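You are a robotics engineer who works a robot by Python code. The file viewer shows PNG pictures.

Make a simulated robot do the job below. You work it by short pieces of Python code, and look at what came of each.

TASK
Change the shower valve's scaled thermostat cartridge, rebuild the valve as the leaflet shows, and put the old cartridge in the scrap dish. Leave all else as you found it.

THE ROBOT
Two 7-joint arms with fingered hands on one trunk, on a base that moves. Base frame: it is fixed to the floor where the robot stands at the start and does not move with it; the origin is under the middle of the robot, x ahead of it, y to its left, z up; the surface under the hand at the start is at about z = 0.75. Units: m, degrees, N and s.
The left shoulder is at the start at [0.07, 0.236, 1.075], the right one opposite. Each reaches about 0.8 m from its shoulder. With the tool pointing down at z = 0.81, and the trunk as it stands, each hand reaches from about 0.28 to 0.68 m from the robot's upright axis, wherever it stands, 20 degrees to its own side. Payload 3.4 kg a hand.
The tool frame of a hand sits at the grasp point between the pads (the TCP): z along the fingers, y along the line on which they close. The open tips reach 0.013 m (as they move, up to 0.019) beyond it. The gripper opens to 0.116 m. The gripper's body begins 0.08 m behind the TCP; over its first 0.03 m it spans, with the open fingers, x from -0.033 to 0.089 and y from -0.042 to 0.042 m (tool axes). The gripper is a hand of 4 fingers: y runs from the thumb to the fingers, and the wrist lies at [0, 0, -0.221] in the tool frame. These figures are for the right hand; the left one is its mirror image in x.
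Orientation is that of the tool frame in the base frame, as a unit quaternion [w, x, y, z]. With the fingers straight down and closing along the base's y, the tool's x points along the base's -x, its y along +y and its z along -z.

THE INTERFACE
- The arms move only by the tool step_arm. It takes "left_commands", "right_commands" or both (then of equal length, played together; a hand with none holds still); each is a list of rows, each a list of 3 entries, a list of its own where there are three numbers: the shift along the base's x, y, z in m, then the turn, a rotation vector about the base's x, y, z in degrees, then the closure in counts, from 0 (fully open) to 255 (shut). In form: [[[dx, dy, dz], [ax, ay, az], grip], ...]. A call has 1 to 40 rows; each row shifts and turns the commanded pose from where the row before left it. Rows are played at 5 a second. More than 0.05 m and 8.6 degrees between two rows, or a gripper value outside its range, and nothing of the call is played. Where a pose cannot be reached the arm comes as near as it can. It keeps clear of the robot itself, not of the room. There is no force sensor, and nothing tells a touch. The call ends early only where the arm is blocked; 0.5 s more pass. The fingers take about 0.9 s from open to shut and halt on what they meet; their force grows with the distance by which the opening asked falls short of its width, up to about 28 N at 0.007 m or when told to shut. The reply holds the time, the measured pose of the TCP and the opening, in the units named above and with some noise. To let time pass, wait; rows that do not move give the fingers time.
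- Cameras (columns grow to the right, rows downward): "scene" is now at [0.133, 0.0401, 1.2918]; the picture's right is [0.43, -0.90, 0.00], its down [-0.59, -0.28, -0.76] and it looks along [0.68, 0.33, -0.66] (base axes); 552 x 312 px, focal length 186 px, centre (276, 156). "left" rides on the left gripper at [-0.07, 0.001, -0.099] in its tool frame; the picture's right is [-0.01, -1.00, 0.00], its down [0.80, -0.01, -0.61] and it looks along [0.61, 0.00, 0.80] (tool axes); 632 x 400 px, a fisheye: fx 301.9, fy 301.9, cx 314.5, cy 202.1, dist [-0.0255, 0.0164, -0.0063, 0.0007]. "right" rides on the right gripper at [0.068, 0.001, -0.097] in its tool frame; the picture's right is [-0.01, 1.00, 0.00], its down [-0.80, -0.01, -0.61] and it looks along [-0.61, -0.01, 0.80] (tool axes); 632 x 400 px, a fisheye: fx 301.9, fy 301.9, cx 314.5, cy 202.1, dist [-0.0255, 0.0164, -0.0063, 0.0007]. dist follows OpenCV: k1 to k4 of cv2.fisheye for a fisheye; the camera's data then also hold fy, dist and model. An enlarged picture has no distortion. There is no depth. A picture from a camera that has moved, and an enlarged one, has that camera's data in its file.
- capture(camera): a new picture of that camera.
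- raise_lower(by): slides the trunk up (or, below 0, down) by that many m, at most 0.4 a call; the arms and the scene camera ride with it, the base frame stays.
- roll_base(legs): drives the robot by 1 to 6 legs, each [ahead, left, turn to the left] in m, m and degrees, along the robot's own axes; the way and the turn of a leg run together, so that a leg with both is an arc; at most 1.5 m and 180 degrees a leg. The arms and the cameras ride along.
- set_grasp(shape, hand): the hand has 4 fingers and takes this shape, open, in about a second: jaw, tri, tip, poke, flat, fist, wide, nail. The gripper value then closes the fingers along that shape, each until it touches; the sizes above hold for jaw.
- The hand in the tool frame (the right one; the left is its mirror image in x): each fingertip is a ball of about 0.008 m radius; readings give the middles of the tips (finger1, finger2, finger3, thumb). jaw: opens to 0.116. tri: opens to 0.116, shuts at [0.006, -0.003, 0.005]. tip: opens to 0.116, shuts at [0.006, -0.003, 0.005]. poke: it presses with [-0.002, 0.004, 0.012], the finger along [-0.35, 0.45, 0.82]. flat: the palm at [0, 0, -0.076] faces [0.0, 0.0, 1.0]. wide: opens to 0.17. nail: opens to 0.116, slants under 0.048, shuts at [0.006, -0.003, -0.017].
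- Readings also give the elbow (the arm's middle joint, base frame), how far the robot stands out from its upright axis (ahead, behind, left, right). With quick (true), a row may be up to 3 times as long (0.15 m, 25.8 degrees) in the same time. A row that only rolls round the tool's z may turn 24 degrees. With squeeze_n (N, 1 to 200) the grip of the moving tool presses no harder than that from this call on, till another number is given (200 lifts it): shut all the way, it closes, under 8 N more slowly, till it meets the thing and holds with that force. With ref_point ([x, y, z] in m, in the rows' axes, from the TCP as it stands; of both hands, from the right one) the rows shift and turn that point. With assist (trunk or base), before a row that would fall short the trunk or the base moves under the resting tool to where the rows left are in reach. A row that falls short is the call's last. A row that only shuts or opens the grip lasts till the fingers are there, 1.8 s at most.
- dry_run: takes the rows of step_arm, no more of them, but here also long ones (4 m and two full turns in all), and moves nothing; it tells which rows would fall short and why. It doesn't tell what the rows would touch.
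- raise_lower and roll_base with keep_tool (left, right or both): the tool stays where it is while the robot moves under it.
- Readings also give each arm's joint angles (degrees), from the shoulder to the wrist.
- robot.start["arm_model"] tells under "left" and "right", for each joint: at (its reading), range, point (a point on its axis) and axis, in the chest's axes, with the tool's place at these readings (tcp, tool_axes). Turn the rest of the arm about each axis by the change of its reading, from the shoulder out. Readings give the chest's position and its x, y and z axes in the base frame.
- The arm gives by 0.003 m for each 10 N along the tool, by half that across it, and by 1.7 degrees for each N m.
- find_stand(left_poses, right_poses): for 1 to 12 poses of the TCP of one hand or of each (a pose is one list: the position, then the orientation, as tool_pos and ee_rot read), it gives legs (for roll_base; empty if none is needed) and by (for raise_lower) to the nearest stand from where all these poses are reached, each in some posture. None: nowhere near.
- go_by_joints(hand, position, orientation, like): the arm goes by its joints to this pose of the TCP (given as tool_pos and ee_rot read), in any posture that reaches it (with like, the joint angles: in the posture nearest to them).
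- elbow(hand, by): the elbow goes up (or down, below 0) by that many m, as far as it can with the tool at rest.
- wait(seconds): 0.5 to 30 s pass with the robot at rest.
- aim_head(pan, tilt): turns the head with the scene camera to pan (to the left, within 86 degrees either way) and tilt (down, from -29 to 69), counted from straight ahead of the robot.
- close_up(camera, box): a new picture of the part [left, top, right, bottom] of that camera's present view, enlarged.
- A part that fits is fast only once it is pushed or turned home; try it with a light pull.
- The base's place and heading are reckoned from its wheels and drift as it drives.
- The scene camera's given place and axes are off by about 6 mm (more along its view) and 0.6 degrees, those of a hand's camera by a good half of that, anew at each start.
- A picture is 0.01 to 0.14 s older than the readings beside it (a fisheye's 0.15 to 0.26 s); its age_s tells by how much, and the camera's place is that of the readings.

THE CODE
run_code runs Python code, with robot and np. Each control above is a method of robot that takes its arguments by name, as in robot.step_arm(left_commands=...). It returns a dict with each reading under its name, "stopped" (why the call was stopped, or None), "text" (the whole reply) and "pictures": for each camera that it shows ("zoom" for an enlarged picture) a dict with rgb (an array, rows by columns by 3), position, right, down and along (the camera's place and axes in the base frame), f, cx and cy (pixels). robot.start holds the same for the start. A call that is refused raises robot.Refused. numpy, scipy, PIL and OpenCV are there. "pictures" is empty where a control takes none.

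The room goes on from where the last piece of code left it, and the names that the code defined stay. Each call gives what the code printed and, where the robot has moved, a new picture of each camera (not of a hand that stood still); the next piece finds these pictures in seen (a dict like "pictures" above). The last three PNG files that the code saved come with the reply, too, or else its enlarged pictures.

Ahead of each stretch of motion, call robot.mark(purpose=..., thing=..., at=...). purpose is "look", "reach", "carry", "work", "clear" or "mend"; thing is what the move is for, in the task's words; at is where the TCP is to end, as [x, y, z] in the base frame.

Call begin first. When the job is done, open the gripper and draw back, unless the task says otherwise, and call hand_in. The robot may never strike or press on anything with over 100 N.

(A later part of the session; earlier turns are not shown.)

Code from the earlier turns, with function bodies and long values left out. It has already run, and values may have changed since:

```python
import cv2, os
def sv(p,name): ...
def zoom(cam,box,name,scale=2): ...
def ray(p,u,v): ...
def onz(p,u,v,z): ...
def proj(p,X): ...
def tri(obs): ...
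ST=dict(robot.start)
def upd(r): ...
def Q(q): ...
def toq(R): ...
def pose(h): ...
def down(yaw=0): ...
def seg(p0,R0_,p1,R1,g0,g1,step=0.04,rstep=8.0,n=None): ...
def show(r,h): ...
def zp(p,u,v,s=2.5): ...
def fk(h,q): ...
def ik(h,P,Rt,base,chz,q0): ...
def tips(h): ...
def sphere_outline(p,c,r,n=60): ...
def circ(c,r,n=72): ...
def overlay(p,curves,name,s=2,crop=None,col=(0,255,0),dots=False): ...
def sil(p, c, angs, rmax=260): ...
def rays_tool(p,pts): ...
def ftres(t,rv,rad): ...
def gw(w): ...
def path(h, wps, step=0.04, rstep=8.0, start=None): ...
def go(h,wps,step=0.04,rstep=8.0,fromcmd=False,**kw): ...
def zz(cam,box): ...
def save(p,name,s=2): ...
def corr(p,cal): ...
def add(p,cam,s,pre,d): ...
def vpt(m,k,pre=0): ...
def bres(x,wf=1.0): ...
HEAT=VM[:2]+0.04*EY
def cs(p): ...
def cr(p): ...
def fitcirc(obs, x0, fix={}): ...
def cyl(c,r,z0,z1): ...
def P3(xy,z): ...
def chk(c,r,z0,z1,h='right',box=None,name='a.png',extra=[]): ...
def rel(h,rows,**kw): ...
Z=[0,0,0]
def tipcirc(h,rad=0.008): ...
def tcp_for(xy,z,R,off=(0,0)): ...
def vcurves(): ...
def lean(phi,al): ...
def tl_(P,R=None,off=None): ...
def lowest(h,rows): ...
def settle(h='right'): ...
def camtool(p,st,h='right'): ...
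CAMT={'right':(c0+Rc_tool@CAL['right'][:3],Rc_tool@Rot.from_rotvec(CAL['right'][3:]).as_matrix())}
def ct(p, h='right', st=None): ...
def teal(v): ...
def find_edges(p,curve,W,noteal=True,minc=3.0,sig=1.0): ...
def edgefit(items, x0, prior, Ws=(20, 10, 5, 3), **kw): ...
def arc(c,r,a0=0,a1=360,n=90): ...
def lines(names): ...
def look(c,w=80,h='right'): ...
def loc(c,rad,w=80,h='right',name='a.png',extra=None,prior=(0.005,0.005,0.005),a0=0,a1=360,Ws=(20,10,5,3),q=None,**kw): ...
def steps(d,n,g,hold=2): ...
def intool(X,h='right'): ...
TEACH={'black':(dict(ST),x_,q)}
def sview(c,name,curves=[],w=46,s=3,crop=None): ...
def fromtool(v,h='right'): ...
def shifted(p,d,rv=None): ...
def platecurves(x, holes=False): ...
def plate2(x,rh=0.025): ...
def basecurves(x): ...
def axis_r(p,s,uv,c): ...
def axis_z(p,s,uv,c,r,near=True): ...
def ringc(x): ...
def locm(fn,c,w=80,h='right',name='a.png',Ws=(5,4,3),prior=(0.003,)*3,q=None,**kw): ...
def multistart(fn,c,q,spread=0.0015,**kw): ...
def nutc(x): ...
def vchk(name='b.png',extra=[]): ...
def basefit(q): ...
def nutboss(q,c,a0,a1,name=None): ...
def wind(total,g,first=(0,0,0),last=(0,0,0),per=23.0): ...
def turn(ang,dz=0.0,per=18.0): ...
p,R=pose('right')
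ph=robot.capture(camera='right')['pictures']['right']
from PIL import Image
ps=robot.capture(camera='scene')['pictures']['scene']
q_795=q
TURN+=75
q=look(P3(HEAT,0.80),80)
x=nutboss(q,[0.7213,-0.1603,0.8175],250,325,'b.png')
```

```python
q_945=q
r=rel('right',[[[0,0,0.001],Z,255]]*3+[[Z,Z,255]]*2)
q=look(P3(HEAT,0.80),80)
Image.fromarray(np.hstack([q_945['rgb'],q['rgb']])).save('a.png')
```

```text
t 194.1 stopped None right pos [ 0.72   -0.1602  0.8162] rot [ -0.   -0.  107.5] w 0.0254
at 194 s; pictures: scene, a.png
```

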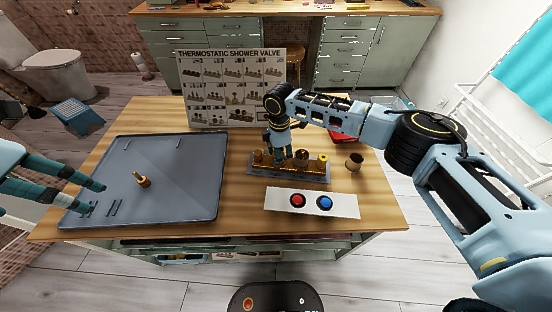

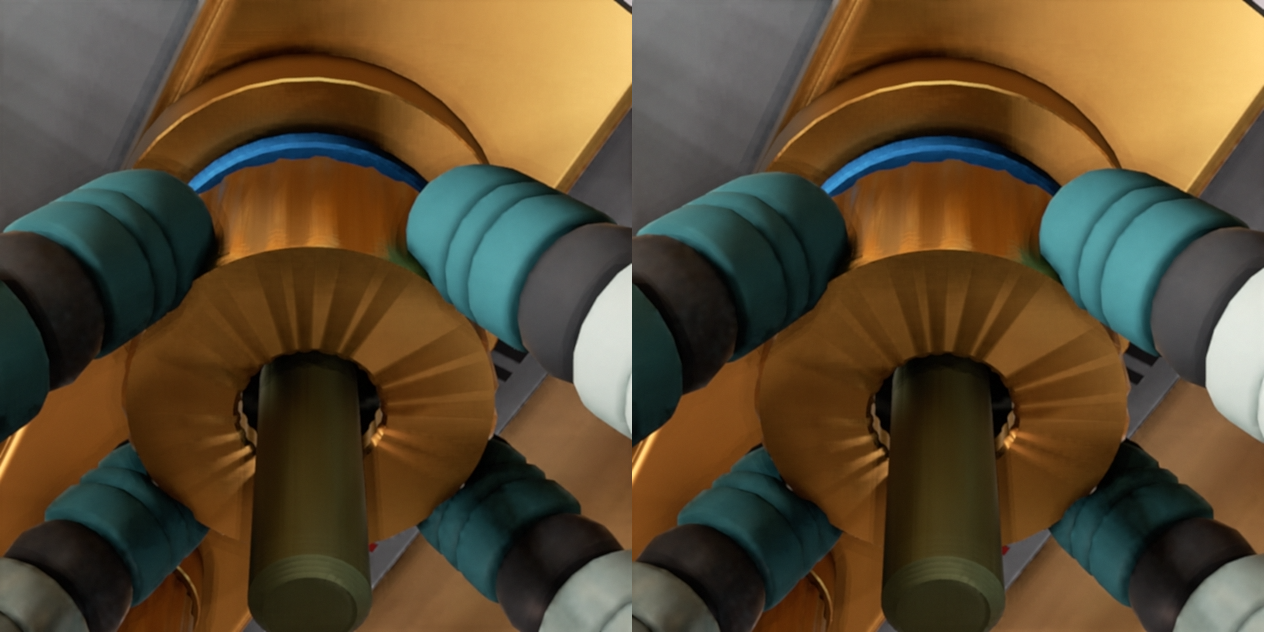

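```python
q0=TEACH['nut'][0] if 'rgb' in TEACH['nut'][0] else TEACH['nut'][2]
print(TEACH['nut'][1])
def bluew(q):
    im=q['rgb'].astype(float);b=(im[...,2]>im[...,0]*1.8)&(im[...,2]>im[...,1]*1.35)&(im[...,2]>35)
    ys,xs=np.nonzero(b);
    y0=np.percentile(ys,0.5);cx=int(np.median(xs[ys<y0+3]))
    col=b[:,cx-35:cx+35];w=col.sum(0)
    return cx,y0,w.mean(),w.min(),w.max(),q['f']
for k,qq in [('home',q0),('795',q_795),('945',q_945),('pull',q)]:
    print(k,bluew(qq),qq['position'],qq['rgb'].shape)
Image.fromarray(np.hstack([np.array(Image.fromarray(qq['rgb']).resize((632,632))) for qq in (q0,q_795,q_945)])).save('a.png')
```

```text
[ 0.7201 -0.1607  0.8141]
home (324, np.float64(82.0), np.float64(14.457142857142857), np.int64(11), np.int64(16), 1044.8) [ 0.7918 -0.1727  0.918 ] (632, 632, 3)
795 (301, np.float64(134.0), np.float64(10.1), np.int64(7), np.int64(13), 1097.4) [ 0.6682 -0.1091  0.9232] (632, 632, 3)
945 (307, np.float64(133.0), np.float64(24.085714285714285), np.int64(22), np.int64(26), 1095.7) [ 0.7411 -0.2292  0.9234] (632, 632, 3)
pull (307, np.float64(136.0), np.float64(24.042857142857144), np.int64(22), np.int64(26), 1094.9) [ 0.7412 -0.229   0.9239] (632, 632, 3)
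at 194 s; pictures: a.png
```

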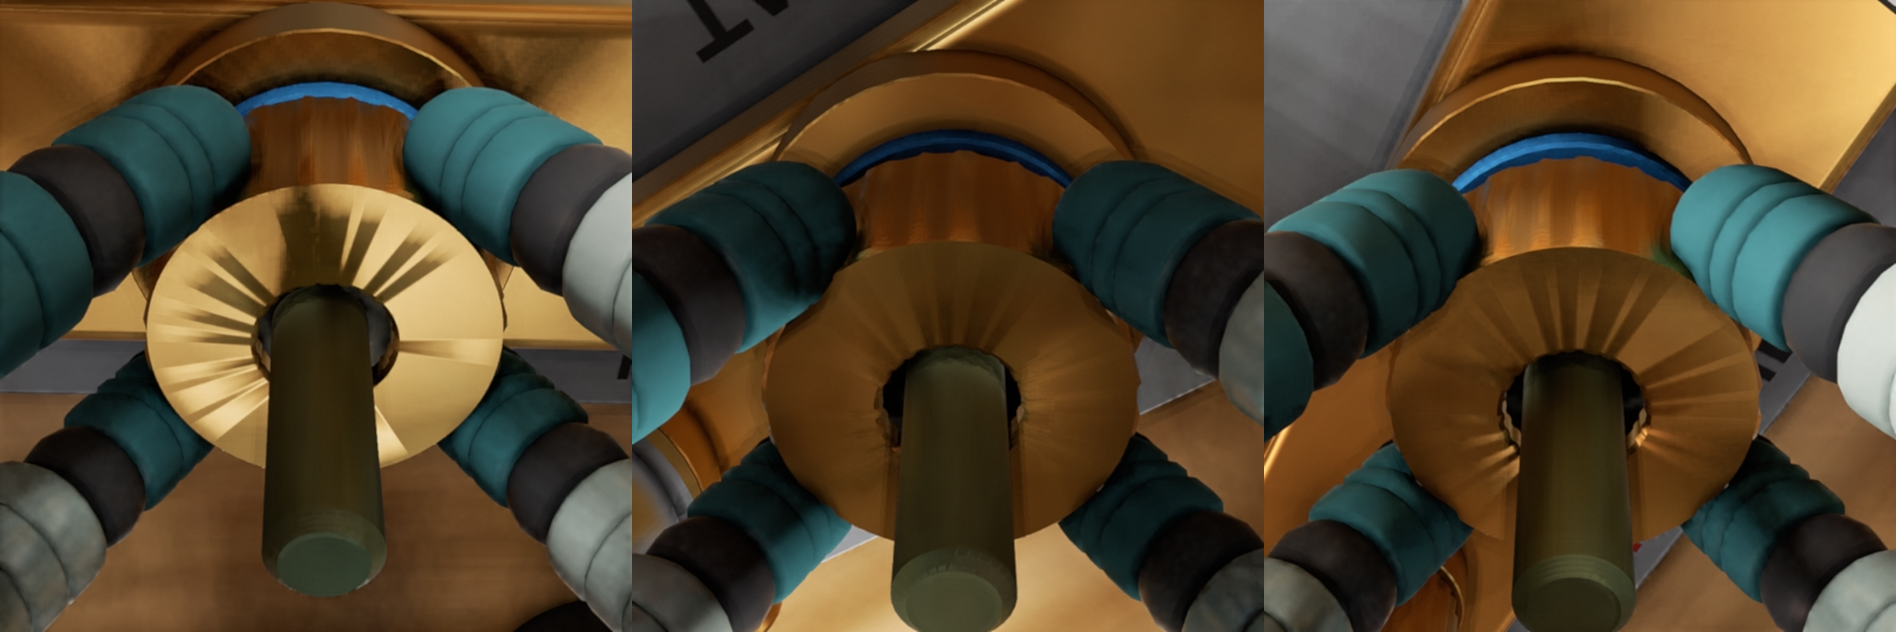

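```python
robot.mark(purpose='reach',thing='HEAT nut',at=[0.7205,-0.160,0.8135])
g=gw(0.039)
r=rel('right',[[[0,0,-0.003],Z,255]]*2+[[Z,Z,g]]+wind(-325,g,last=(0,0,-0.002))+[[Z,Z,g]]*2)
print(ST['right_joint angles'],ST["right joints allow a turn about the tool's z of"])
x,q=loc([0.7208,-0.1603,0.8175],0.0212,80,Ws=(10,5,3),prior=(0.003,)*3)
print('in tool',intool(x)*1000,tips('right'))
```

```text
t 199.2 stopped None right pos [ 0.7196 -0.16    0.8162] rot [ -0.   -0.2 141.8] w 0.0396
[59.1, 5.1, -56.4, 65.5, 48.9, -100.6, 173.2] [0.0, -350.0]
loc [ 0.7217 -0.1602  0.8186] {'n': 78, 'inl': 76, 'med': 0.19}
in tool [ 1.8086 -1.1739 -2.4408] [[ 0.7171 -0.194   0.811 ]
 [ 0.6873 -0.1698  0.8111]
 [ 0.7218 -0.125   0.8109]
 [ 0.7523 -0.1502  0.8123]]
at 199 s; pictures: scene, right, a.png
```

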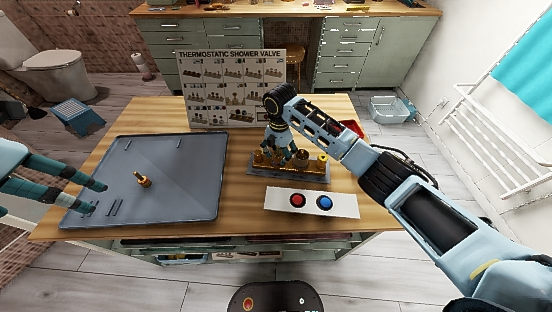

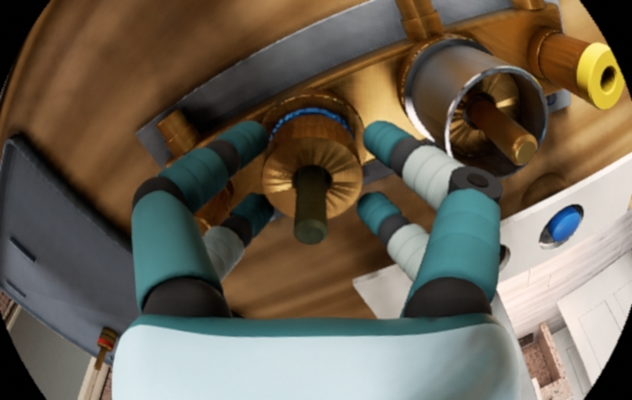

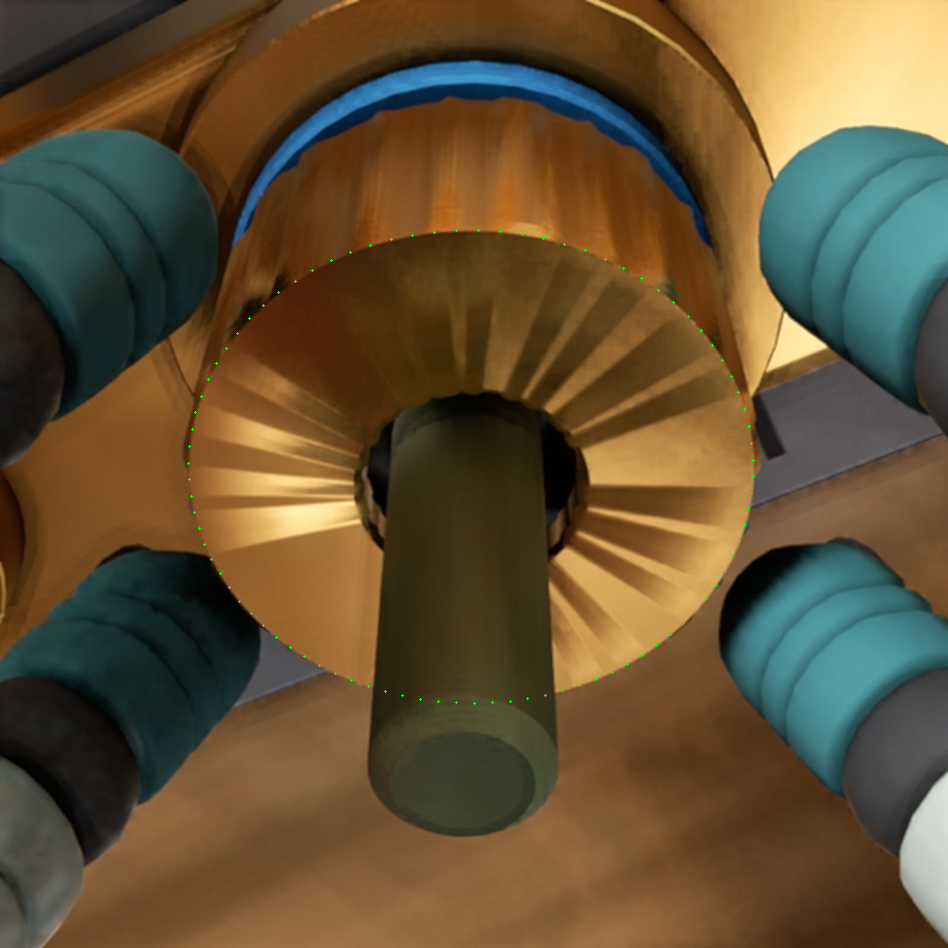

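```python
p,R=pose('right');d=np.array([x[0]-p[0],x[1]-p[1],-0.003])*np.array([0.85,0.85,1])
r=rel('right',[[d.tolist(),Z,g],[Z,Z,g],[Z,Z,255]],squeeze_n=16)
robot.mark(purpose='work',thing='HEAT nut',at=[0.7212,-0.160,0.816])
r=turn(80,dz=0.0018);TURN+=80
r=turn(80,dz=0.0003);TURN+=80
r=rel('right',[[Z,Z,255]]*1)
q=look(P3(HEAT,0.80),80);print(TURN,bluew(q));Image.fromarray(q['rgb']).save('a.png')
```

```text
t 201.1 stopped None right pos [ 0.7217 -0.1604  0.8119] rot [  0.2   0.2 141.9] w 0.0253
off [-0.0001  0.0012]
t 203.6 stopped None right pos [ 0.7224 -0.1592  0.8133] rot [  -0.6    0.3 -138.1] w 0.0251
off [-0.0014 -0.0001]
t 206.2 stopped None right pos [ 0.7215 -0.1576  0.8153] rot [  0.1   0.1 -57.7] w 0.0248
t 206.4 stopped None right pos [ 0.7215 -0.1576  0.8153] rot [  0.    0.2 -57.6] w 0.0248
1105 (332, np.float64(130.0), np.float64(14.157142857142857), np.int64(8), np.int64(19), 1100.0)
at 206 s; pictures: scene, right, a.png
```

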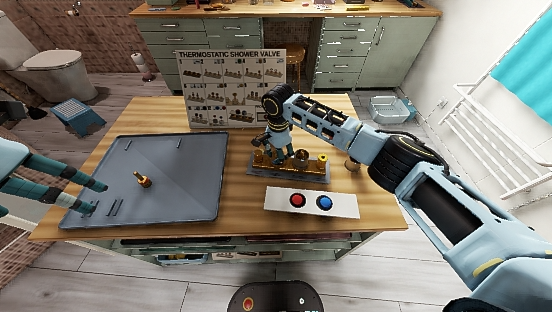

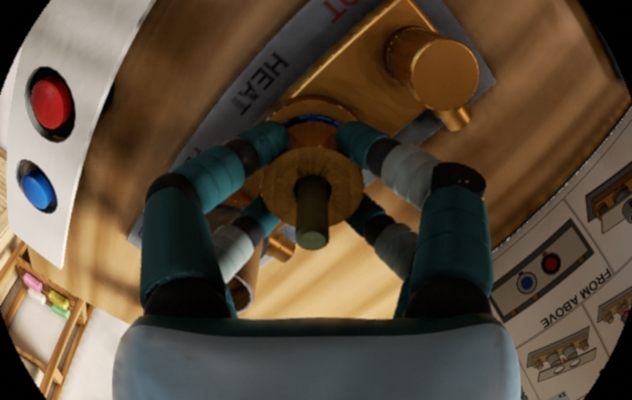

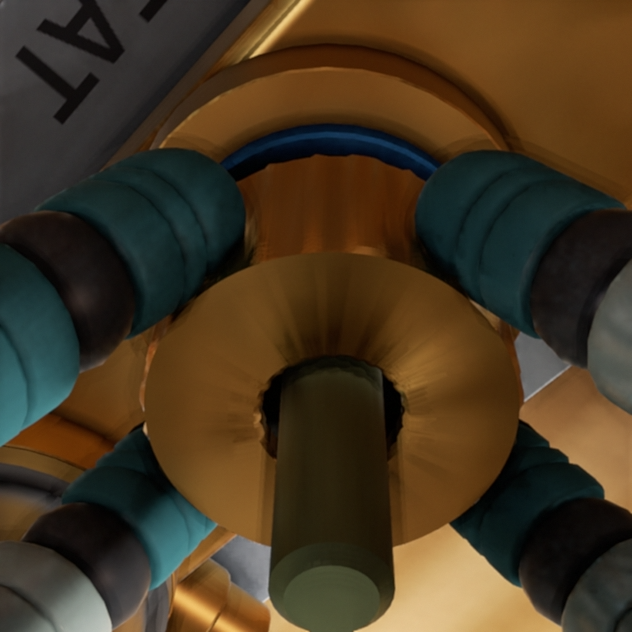

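```python
robot.mark(purpose='carry',thing='HEAT nut',at=[0.7215,-0.159,0.87])
r=rel('right',[[[0,0,0.002],Z,255]]*3+[[Z,Z,255]]*2)
q=look(P3(HEAT,0.805),80);print(TURN,bluew(q));Image.fromarray(q['rgb']).save('a.png')
```

```text
t 208.0 stopped None right pos [ 0.7237 -0.1577  0.8227] rot [  0.    0.1 -58.1] w 0.025
1105 (334, np.float64(124.0), np.float64(26.557142857142857), np.int64(25), np.int64(28), 1093.2)
at 208 s; pictures: scene, right, a.png
```

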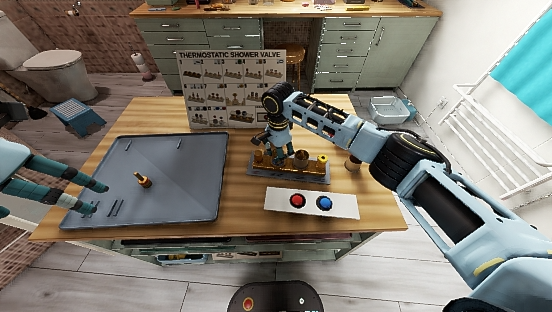

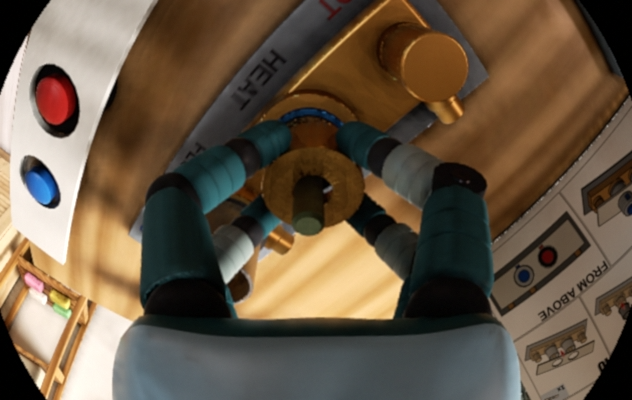

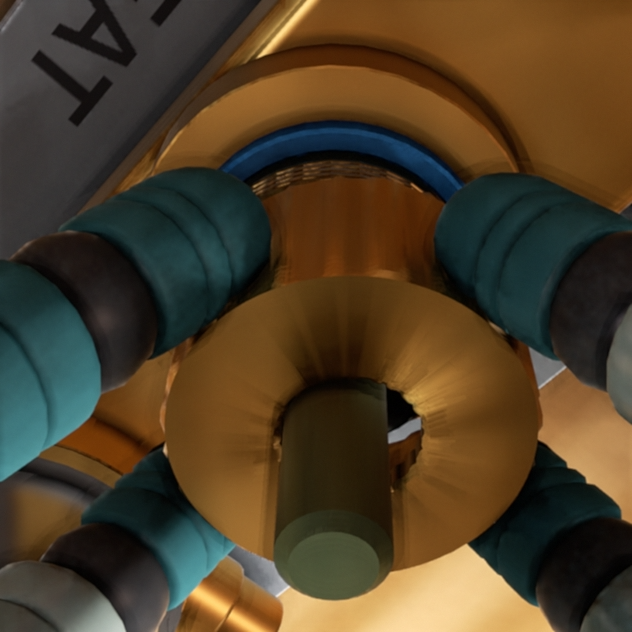

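```python
TEACH['nutfree']=(q,pose('right')[0].copy())
r=rel('right',[[[-0.0012,-0.0008,0.003],Z,255],[[-0.0008,-0.0006,0.005],Z,255],[[0,0,0.008],Z,255],[[0,0,0.012],Z,255],[[0,0,0.014],Z,255],[[0,0,0.014],Z,255],[[0,0,0.008],Z,255],[Z,Z,255],[Z,Z,255]])
q=look(P3(HEAT,0.815),70);Image.fromarray(q['rgb']).resize((948,948)).save('a.png');qold=q
sview(P3(HEAT,0.81),'b.png',w=46,s=2)
```

```text
t 210.0 stopped None right pos [ 0.7221 -0.1615  0.8848] rot [  0.1   0.1 -58.1] w 0.025
at 210 s; pictures: scene, right, a.png, b.png
```

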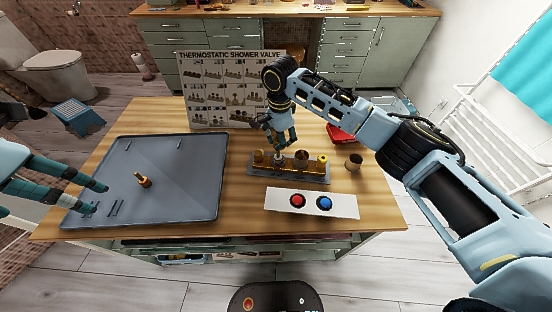

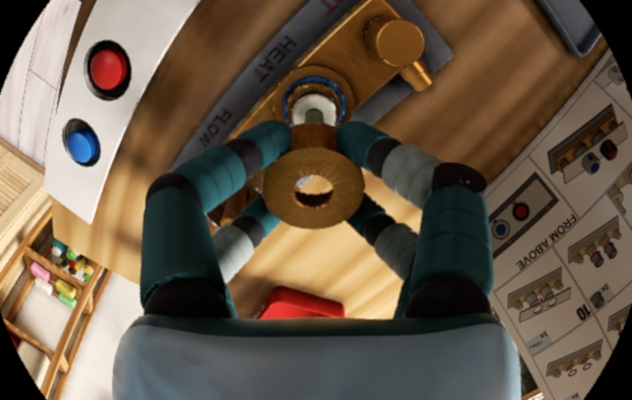

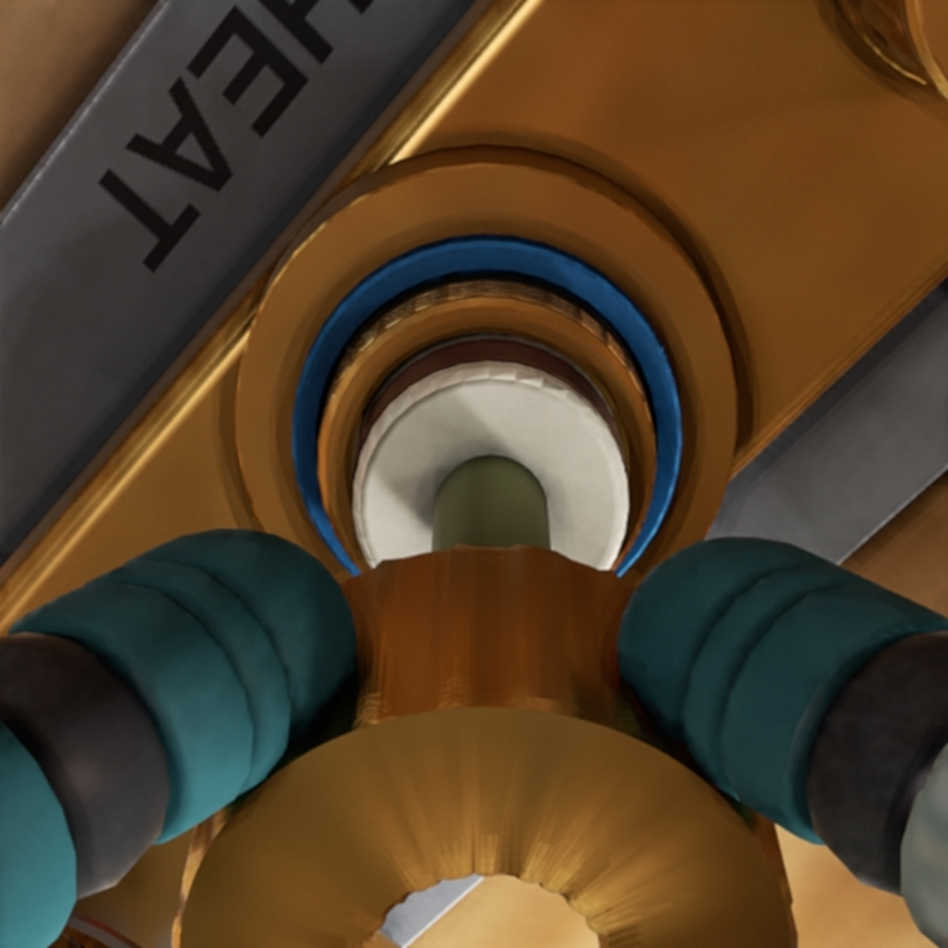

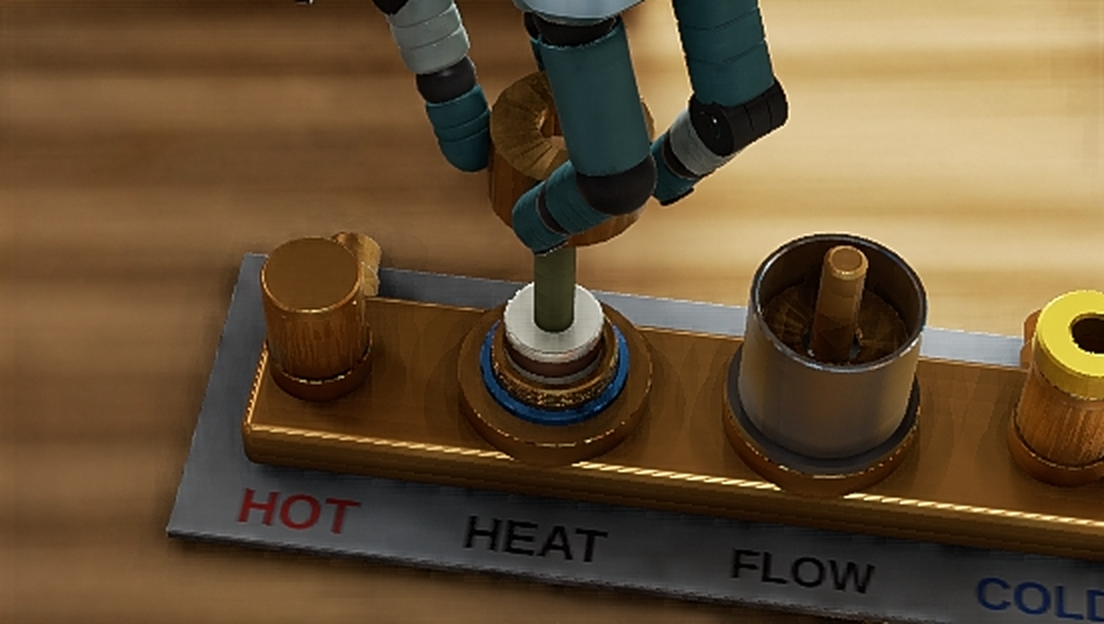

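```python
qs=sview(P3(HEAT,0.805),'b.png',w=46,s=2)
def fn(x):
    c=x[:2]
    return [arc([*c,0.782],0.0285),arc([*c,x[2]],x[3]),arc([*c,x[4]],x[5])]
def fnq(x):
    c=x[:2]
    return [arc([*c,0.782],0.0285,50,195,50),arc([*c,x[2]],x[3],40,205,50),arc([*c,x[4]],x[5],70,175,40)]
def fns(x):
    c=x[6:8]
    return [arc([*c,0.782],0.0285,100,260,50),arc([*c,x[2]],x[3],20,340,50),arc([*c,x[4]],x[5],110,250,40)]
x0=[0.7213,-0.1603,0.8085,0.014,0.7935,0.018,0.7213,-0.1603]
overlay(qold,fn(x0),'a.png',1.5,dots=True)
overlay(qs,fn(x0),'b.png',4,crop=(200,110,360,250),dots=True)
qn=sview([0.68,0.298,0.785],'c.png',w=30,s=2)
print(CAMT)
```

```text
{'right': (array([ 0.072 ,  0.0004, -0.1077]), array([[-0.0116, -0.7948, -0.6069],
       [ 0.9998, -0.01  , -0.0062],
       [-0.0011, -0.6068,  0.7948]]))}
at 210 s; pictures: a.png, b.png, c.png
```

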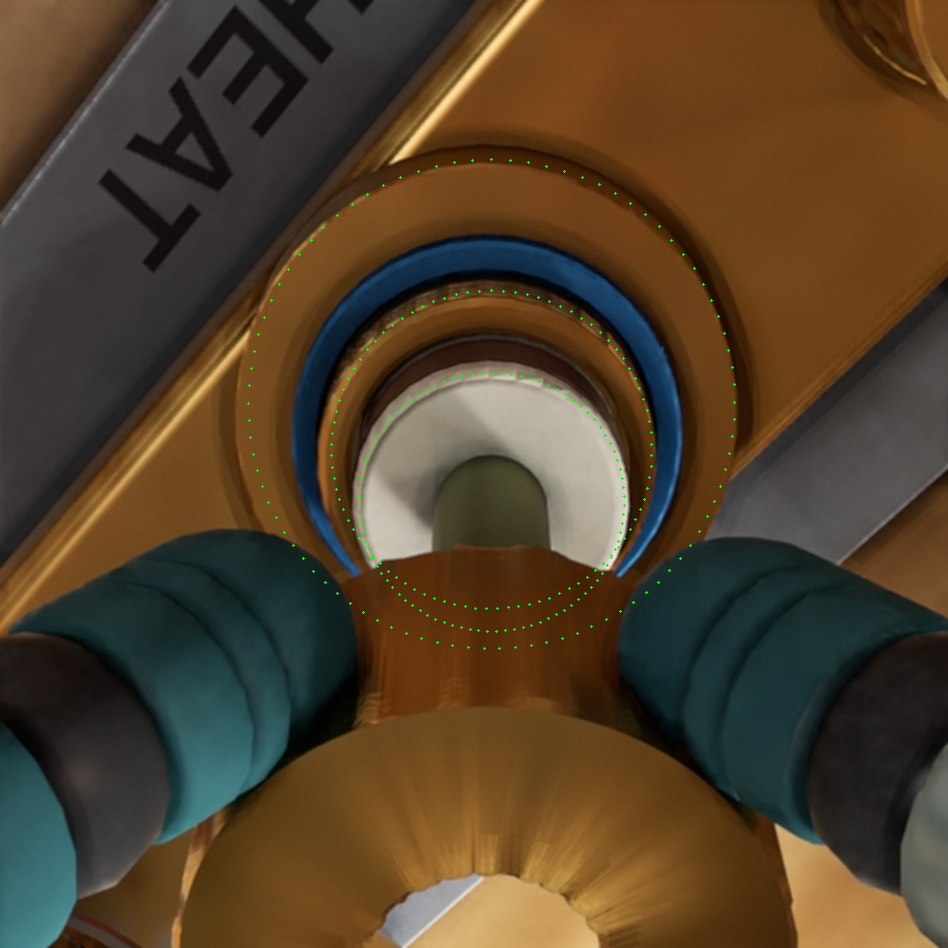

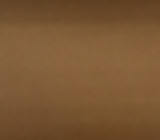

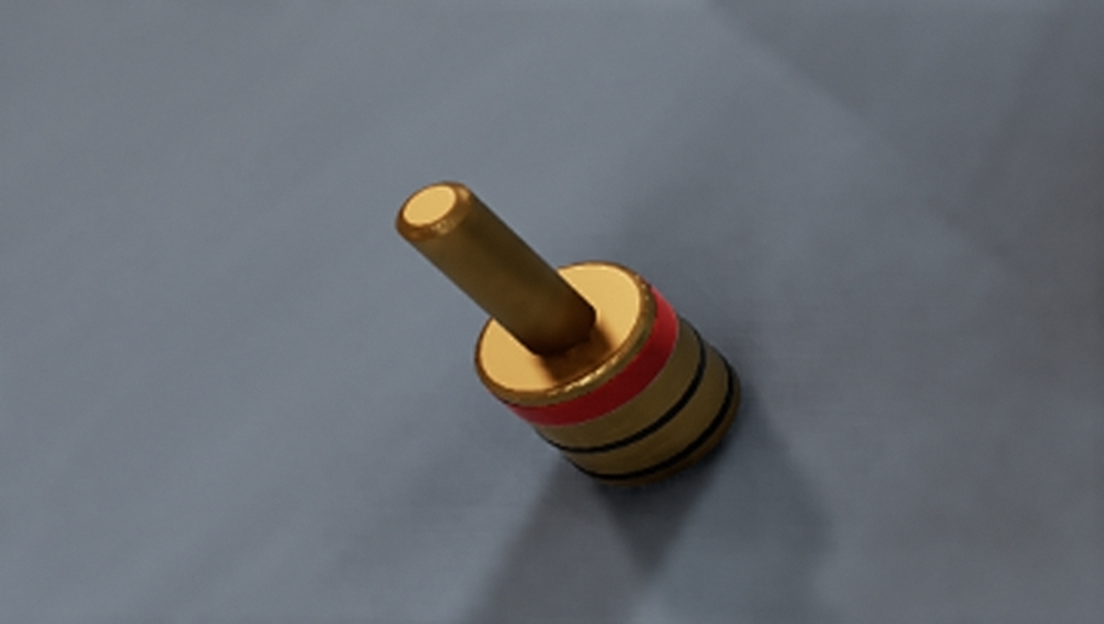

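```python
qs=sview(P3(HEAT,0.805),'b.png',w=46,s=2)
# scene only: boss, cartridge top, neck top
def fns(x):
    c=x[:2]
    return [arc([*c,0.782],0.029,110,250,50),arc([*c,x[2]],x[3],30,330,60),arc([*c,x[4]],x[5],110,250,40)]
xs,inf=edgefit([(qs,fns)],[0.7213,-0.1603,0.806,0.0137,0.7925,0.0182],[0.002,0.002,0.003,0.001,0.003,0.001],Ws=(5,3,2));print(xs,inf)
overlay(qs,fns(xs),'b.png',8,crop=(210*8,110*8,345*8,245*8),dots=True)
def fnq(x):
    c=x[:2]
    return [arc([*c,x[6]],0.0285,40,205,50),arc([*c,x[2]],x[3],30,215,50),arc([*c,x[4]],x[5],60,185,40)]
xq,inf=edgefit([(qold,fnq)],[0.7208,-0.1606,0.8085,0.0133,0.7945,0.018,0.784],[0.002,0.002,0.003,0.001,0.003,0.001,0.002],Ws=(6,4,3));print(xq,inf)
overlay(qold,fnq(xq),'a.png',1.5,dots=True)
def fnn(x):
    c=x[:2]
    return [arc([*c,0.753+x[2]],x[3],0,360,60),arc([*c,0.753+x[4]],0.0042,0,360,30),arc([*c,0.7545],x[5],150,290,30)]
xn,inf=edgefit([(qn,fnn)],[0.68,0.298,0.032,0.0128,0.073,0.014],[0.004,0.004,0.004,0.001,0.004,0.001],Ws=(15,8,5,3,2));print(xn,inf)
overlay(qn,fnn(xn),'c.png',5,crop=(170*5,70*5,400*5,260*5),dots=True)
```

```text
[ 0.7216 -0.16    0.8055  0.0149  0.7985  0.0198] {'n': 134, 'inl': 128, 'med': 0.36}
[ 0.7201 -0.1595  0.8125  0.0132  0.8044  0.0189  0.7899] {'n': 110, 'inl': 86, 'med': 0.4}
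[0.6788 0.2992 0.0294 0.0133 0.07   0.0149] {'n': 108, 'inl': 103, 'med': 0.26}
at 210 s; pictures: b.png, a.png, c.png
```

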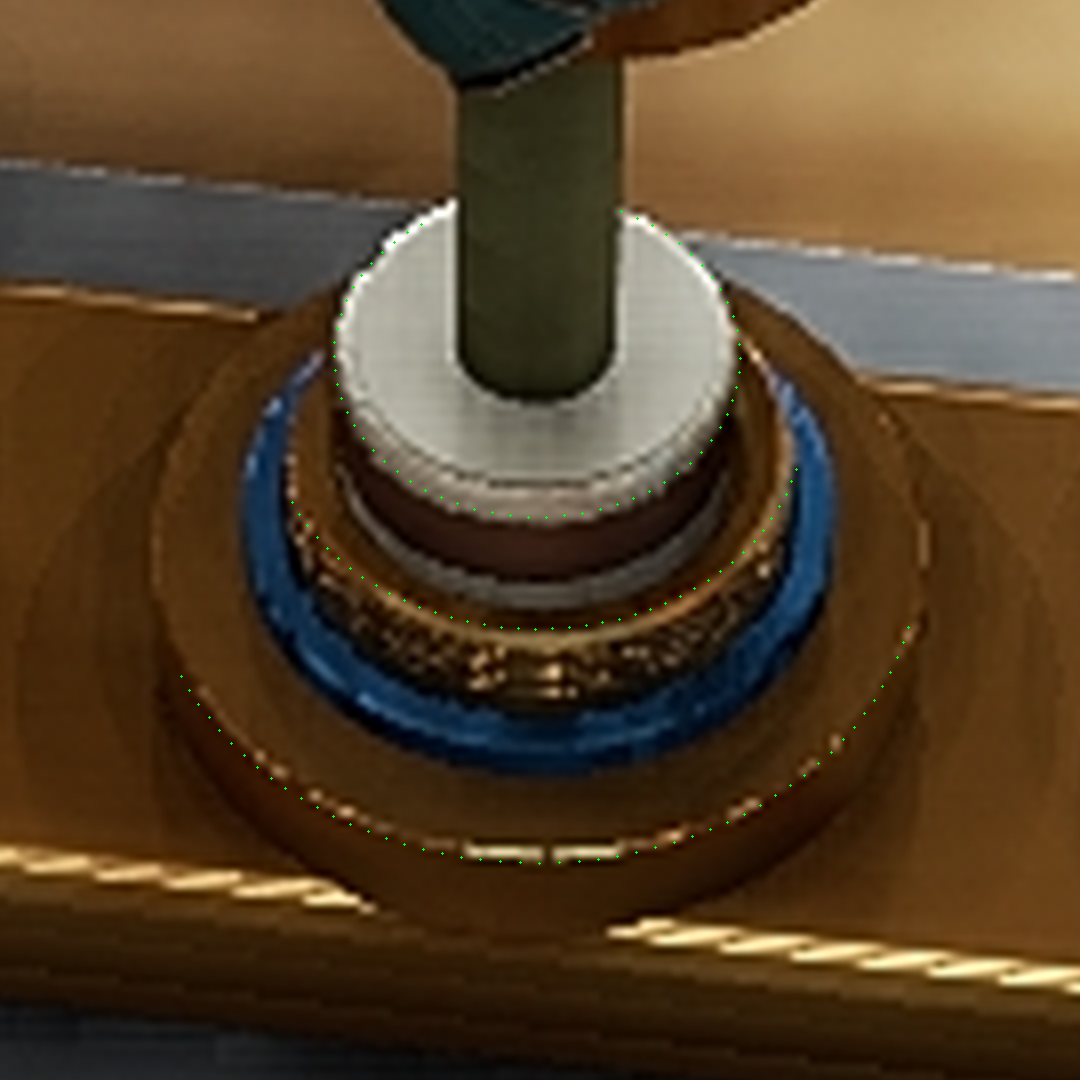

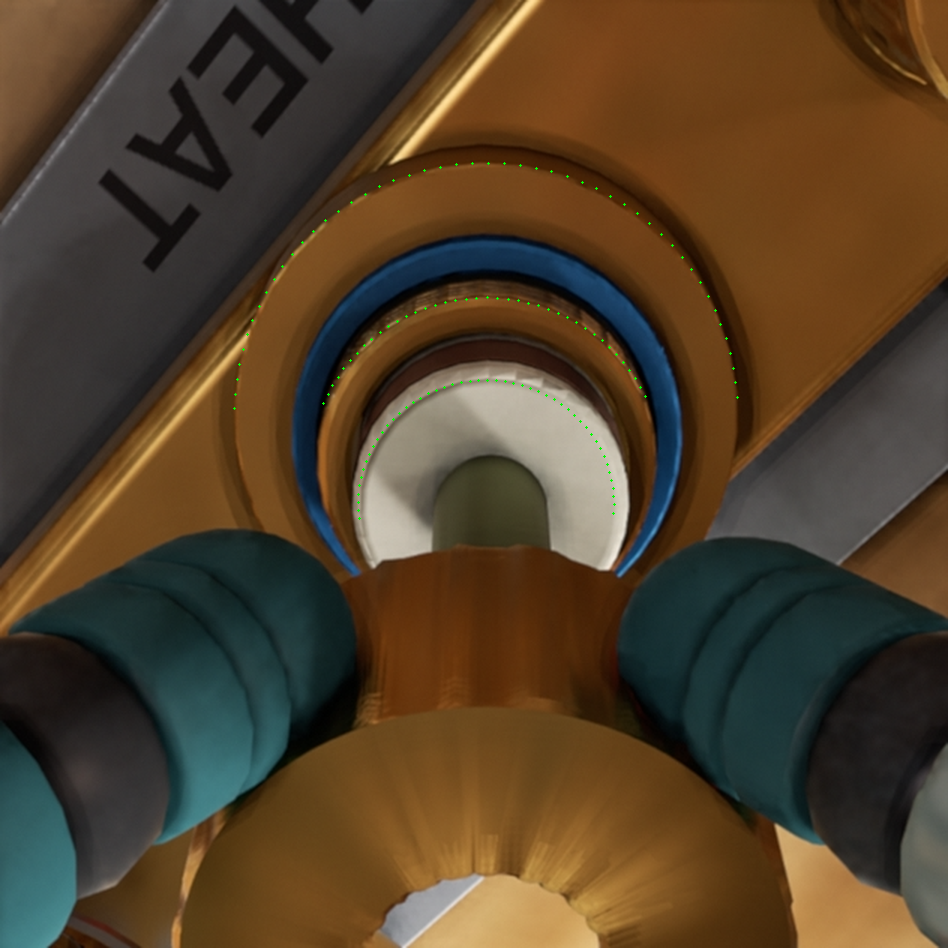

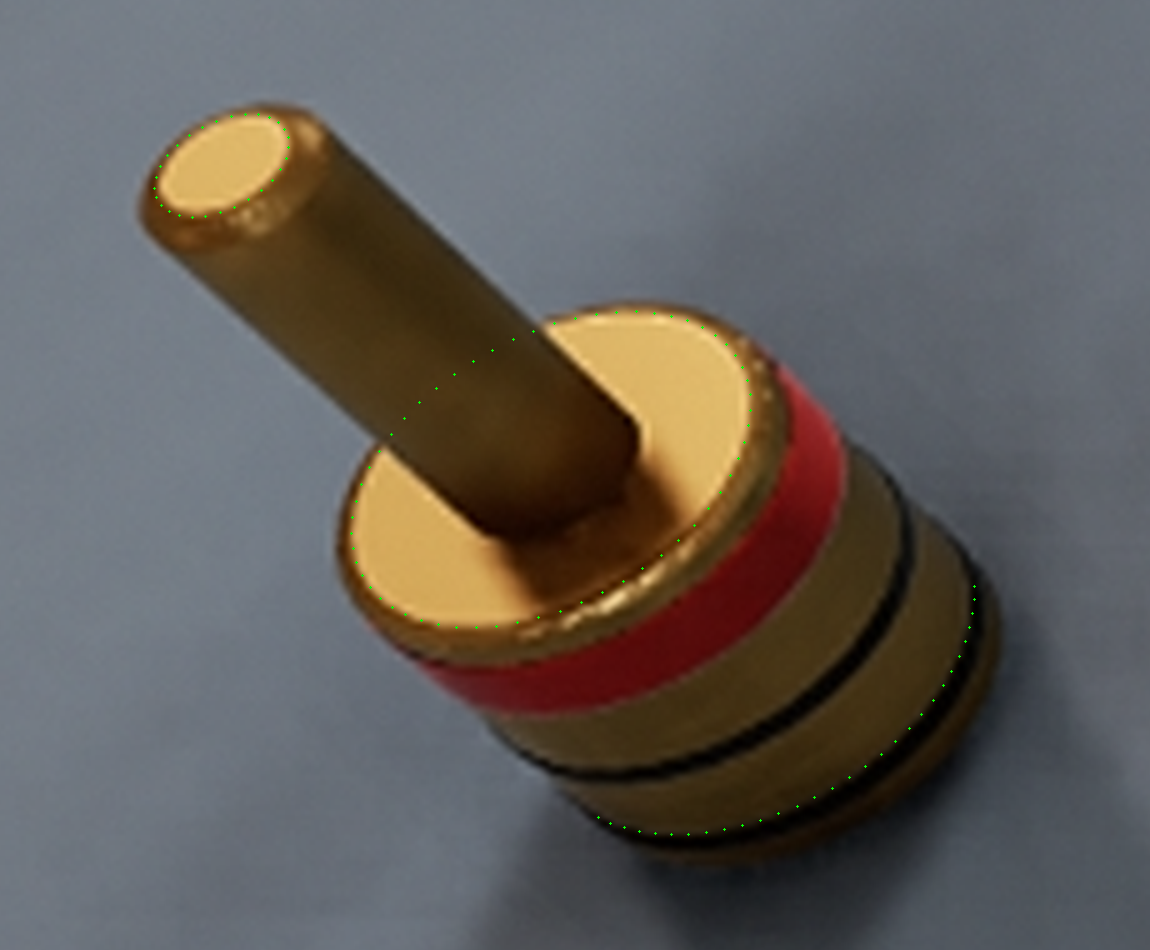

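```python
for k,v in TEACH.items(): print(k,[ (type(t).__name__, t if isinstance(t,np.ndarray) else (list(t.keys())[:6] if isinstance(t,dict) else t)) for t in (v if isinstance(v,(list,tuple)) else [v])])
t=TEACH['ring']
for e in t:
    if isinstance(e,dict) and 'rgb' in e: Image.fromarray(e['rgb']).save('a.png')
    elif isinstance(e,dict): print({k:e[k] for k in e if k.startswith('right')})
print({k:ST[k] for k in ST if k.startswith('left')})
pl=robot.capture(camera='left')['pictures']['left'];Image.fromarray(pl['rgb']).save('b.png')
```

```text
black [('dict', ['stopped', 'text', 'clock', 'left_tool_pos', 'left_ee_rot', 'left_gripper_width']), ('ndarray', array([ 0.7194, -0.1604,  0.8602])), ('dict', ['position', 'right', 'down', 'along', 'f', 'cx'])]
chrome [('dict', ['stopped', 'text', 'clock', 'left_tool_pos', 'left_ee_rot', 'left_gripper_width']), ('ndarray', array([ 0.7023, -0.2381,  0.8596])), ('dict', ['position', 'right', 'down', 'along', 'f', 'cx'])]
plate [('dict', ['stopped', 'text', 'clock', 'left_tool_pos', 'left_ee_rot', 'left_gripper_width']), ('ndarray', array([ 0.7104, -0.1994,  0.8245, -0.2155,  0.    ,  0.006 ])), ('dict', ['position', 'right', 'down', 'along', 'f', 'cx'])]
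sleeve [('dict', ['stopped', 'text', 'clock', 'left_tool_pos', 'left_ee_rot', 'left_gripper_width']), ('dict', ['position', 'right', 'down', 'along', 'f', 'cx'])]
ring [('dict', ['stopped', 'text', 'clock', 'left_tool_pos', 'left_ee_rot', 'left_gripper_width']), ('ndarray', array([ 0.7201, -0.1584,  0.8252])), ('dict', ['position', 'right', 'down', 'along', 'f', 'cx'])]
nut [('dict', ['stopped', 'text', 'clock', 'left_tool_pos', 'left_ee_rot', 'left_gripper_width']), ('ndarray', array([ 0.7201, -0.1607,  0.8141])), ('dict', ['position', 'right', 'down', 'along', 'f', 'cx'])]
nutfree [('dict', ['position', 'right', 'down', 'along', 'f', 'cx']), ('ndarray', array([ 0.7237, -0.1577,  0.8227]))]
{'right_tool_pos': [0.7187, -0.1591, 0.8044], 'right_ee_rot': [0.0, 0.776, 0.63, 0.0], 'right_gripper_width': 0.0105, 'right_shape': 'nail', 'right_fingertips': [[0.019, 0.0114, -0.0193], [-0.0182, 0.0152, -0.0188], [-0.0188, -0.0132, -0.0185], [0.0193, -0.0109, -0.0187]], 'right_joint angles': [72.3, 10.4, -81.0, 65.0, 72.0, -87.5, 63.3], 'right_elbow': [0.5065, -0.3811, 1.048], "right joints allow a turn about the tool's z of": [110.0, -230.0]}
{'left_tool_pos': [0.4802, 0.2312, 1.0439], 'left_ee_rot': [-0.001, 0.017, 1.0, -0.001], 'left_gripper_width': 0.1161, 'left_shape': 'jaw', 'left_fingertips': [[-0.0189, 0.066, 0.0041], [0.0194, 0.0663, 0.0052], [0.0191, -0.0661, 0.0058], [-0.0188, -0.0657, 0.0056]], 'left_joint angles': [-67.0, 81.8, 98.8, 134.7, 111.1, -114.3, 130.8], 'left_elbow': [0.2599, 0.3941, 1.1323]}
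at 210 s; pictures: a.png, b.png
```

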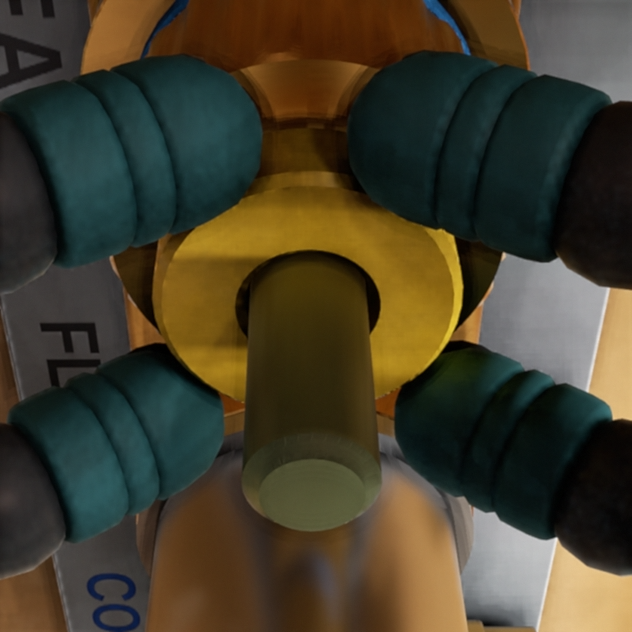

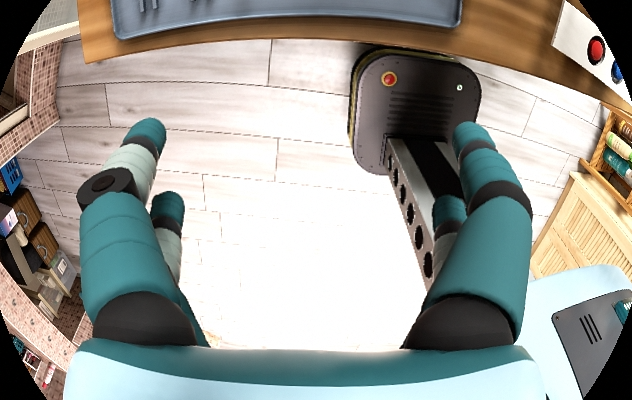

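```python
pL,RL=pose('left')
camL_pos=RL.inv().apply(np.array(pl['position'])-pL);camL_R=RL.inv().as_matrix()@np.array([pl['right'],pl['down'],pl['along']]).T
print(camL_pos,camL_R,pl.keys())
CAMT['left']=(camL_pos.copy(),camL_R.copy())
TL=tips('left');ZL=[]
ims=[]
for i,t in enumerate(TL):
    uv=proj(ct(pl,'left'),t);print(uv)
    z=ct(zz('left',[uv[0]-45,uv[1]-45,uv[0]+45,uv[1]+45]),'left');ZL.append(z)
    overlay(z,[sphere_outline(z,t,0.008)],'t.png',1,dots=True);ims.append(np.array(Image.open('t.png')))
Image.fromarray(np.vstack([np.hstack(ims[:2]),np.hstack(ims[2:])])).save('a.png')
```

```text
[-0.07    0.0007 -0.0978] [[-0.006   0.795   0.6066]
 [-1.     -0.0044 -0.004 ]
 [-0.0005 -0.6065  0.795 ]] dict_keys(['position', 'right', 'down', 'along', 'f', 'cx', 'cy', 'fy', 'dist', 'model', 'age_s', 'rgb'])
[156.6859 150.4846]
[178.4354 219.1707]
[449.8776 219.0472]
[471.0117 150.6053]
at 210 s; pictures: t.png, a.png
```

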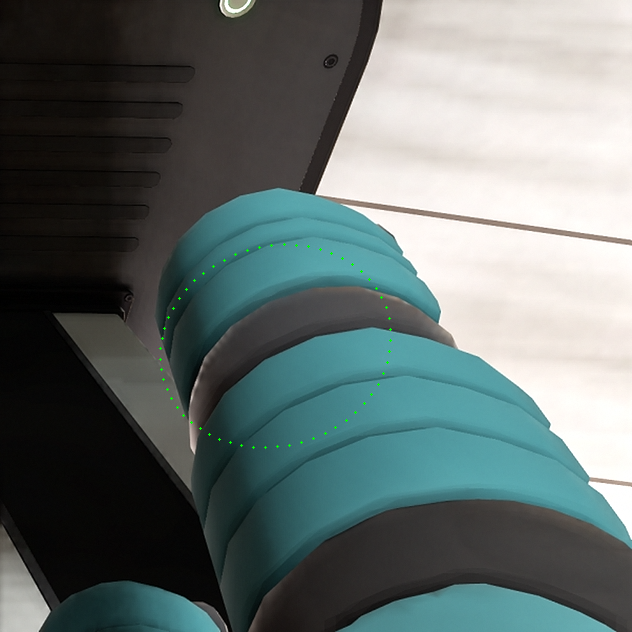

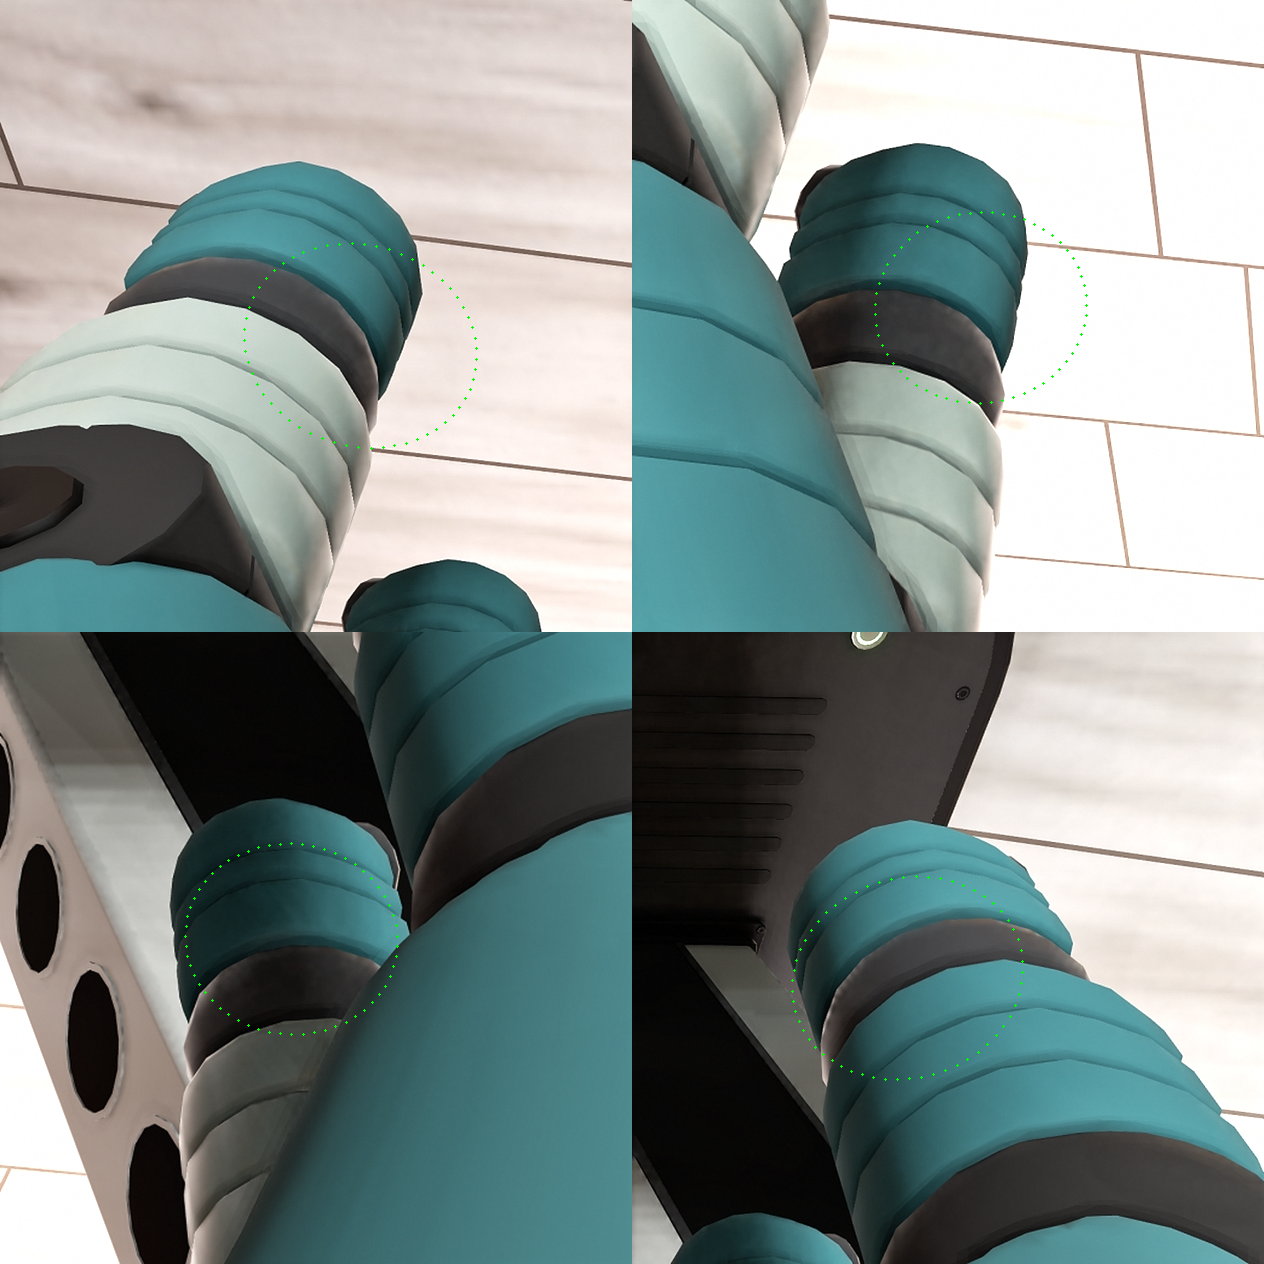

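```python
def tealsil(z,c,angs):
    im=cv2.GaussianBlur(z['rgb'].astype(np.float32),(0,0),0.8);m=(im[...,1]+im[...,2])/2-im[...,0]
    pts=[]
    for a in np.radians(angs):
        rr=np.arange(70,200,0.25);u=c[0]+rr*np.cos(a);v=c[1]-rr*np.sin(a)
        val=cv2.remap(m,u.astype(np.float32)[None],v.astype(np.float32)[None],cv2.INTER_LINEAR)[0]
        i=np.argmax(val<10);pts.append((u[i],v[i]))
    return np.array(pts)
cen=[(298,280),(284,250),(282,270),(280,305)]
angs=[np.arange(-10,125,5),np.arange(-10,125,5),np.arange(60,185,5),np.arange(60,185,5)]
SP=[tealsil(z,c,a) for z,c,a in zip(ZL,cen,angs)]
ftL=np.array(ST['left_fingertips'])
RYL=[]
for i,(z,pts) in enumerate(zip(ZL,SP)):
    d=np.c_[(pts[:,0]-z['cx'])/z['f'],(pts[:,1]-z['cy'])/z['f'],np.ones(len(pts))]@np.array([z['right'],z['down'],z['along']])
    d/=np.linalg.norm(d,axis=1)[:,None];RYL.append((i,RL.inv().apply(d)))
```

```text
at 210 s; pictures: none, as the robot has not moved
```

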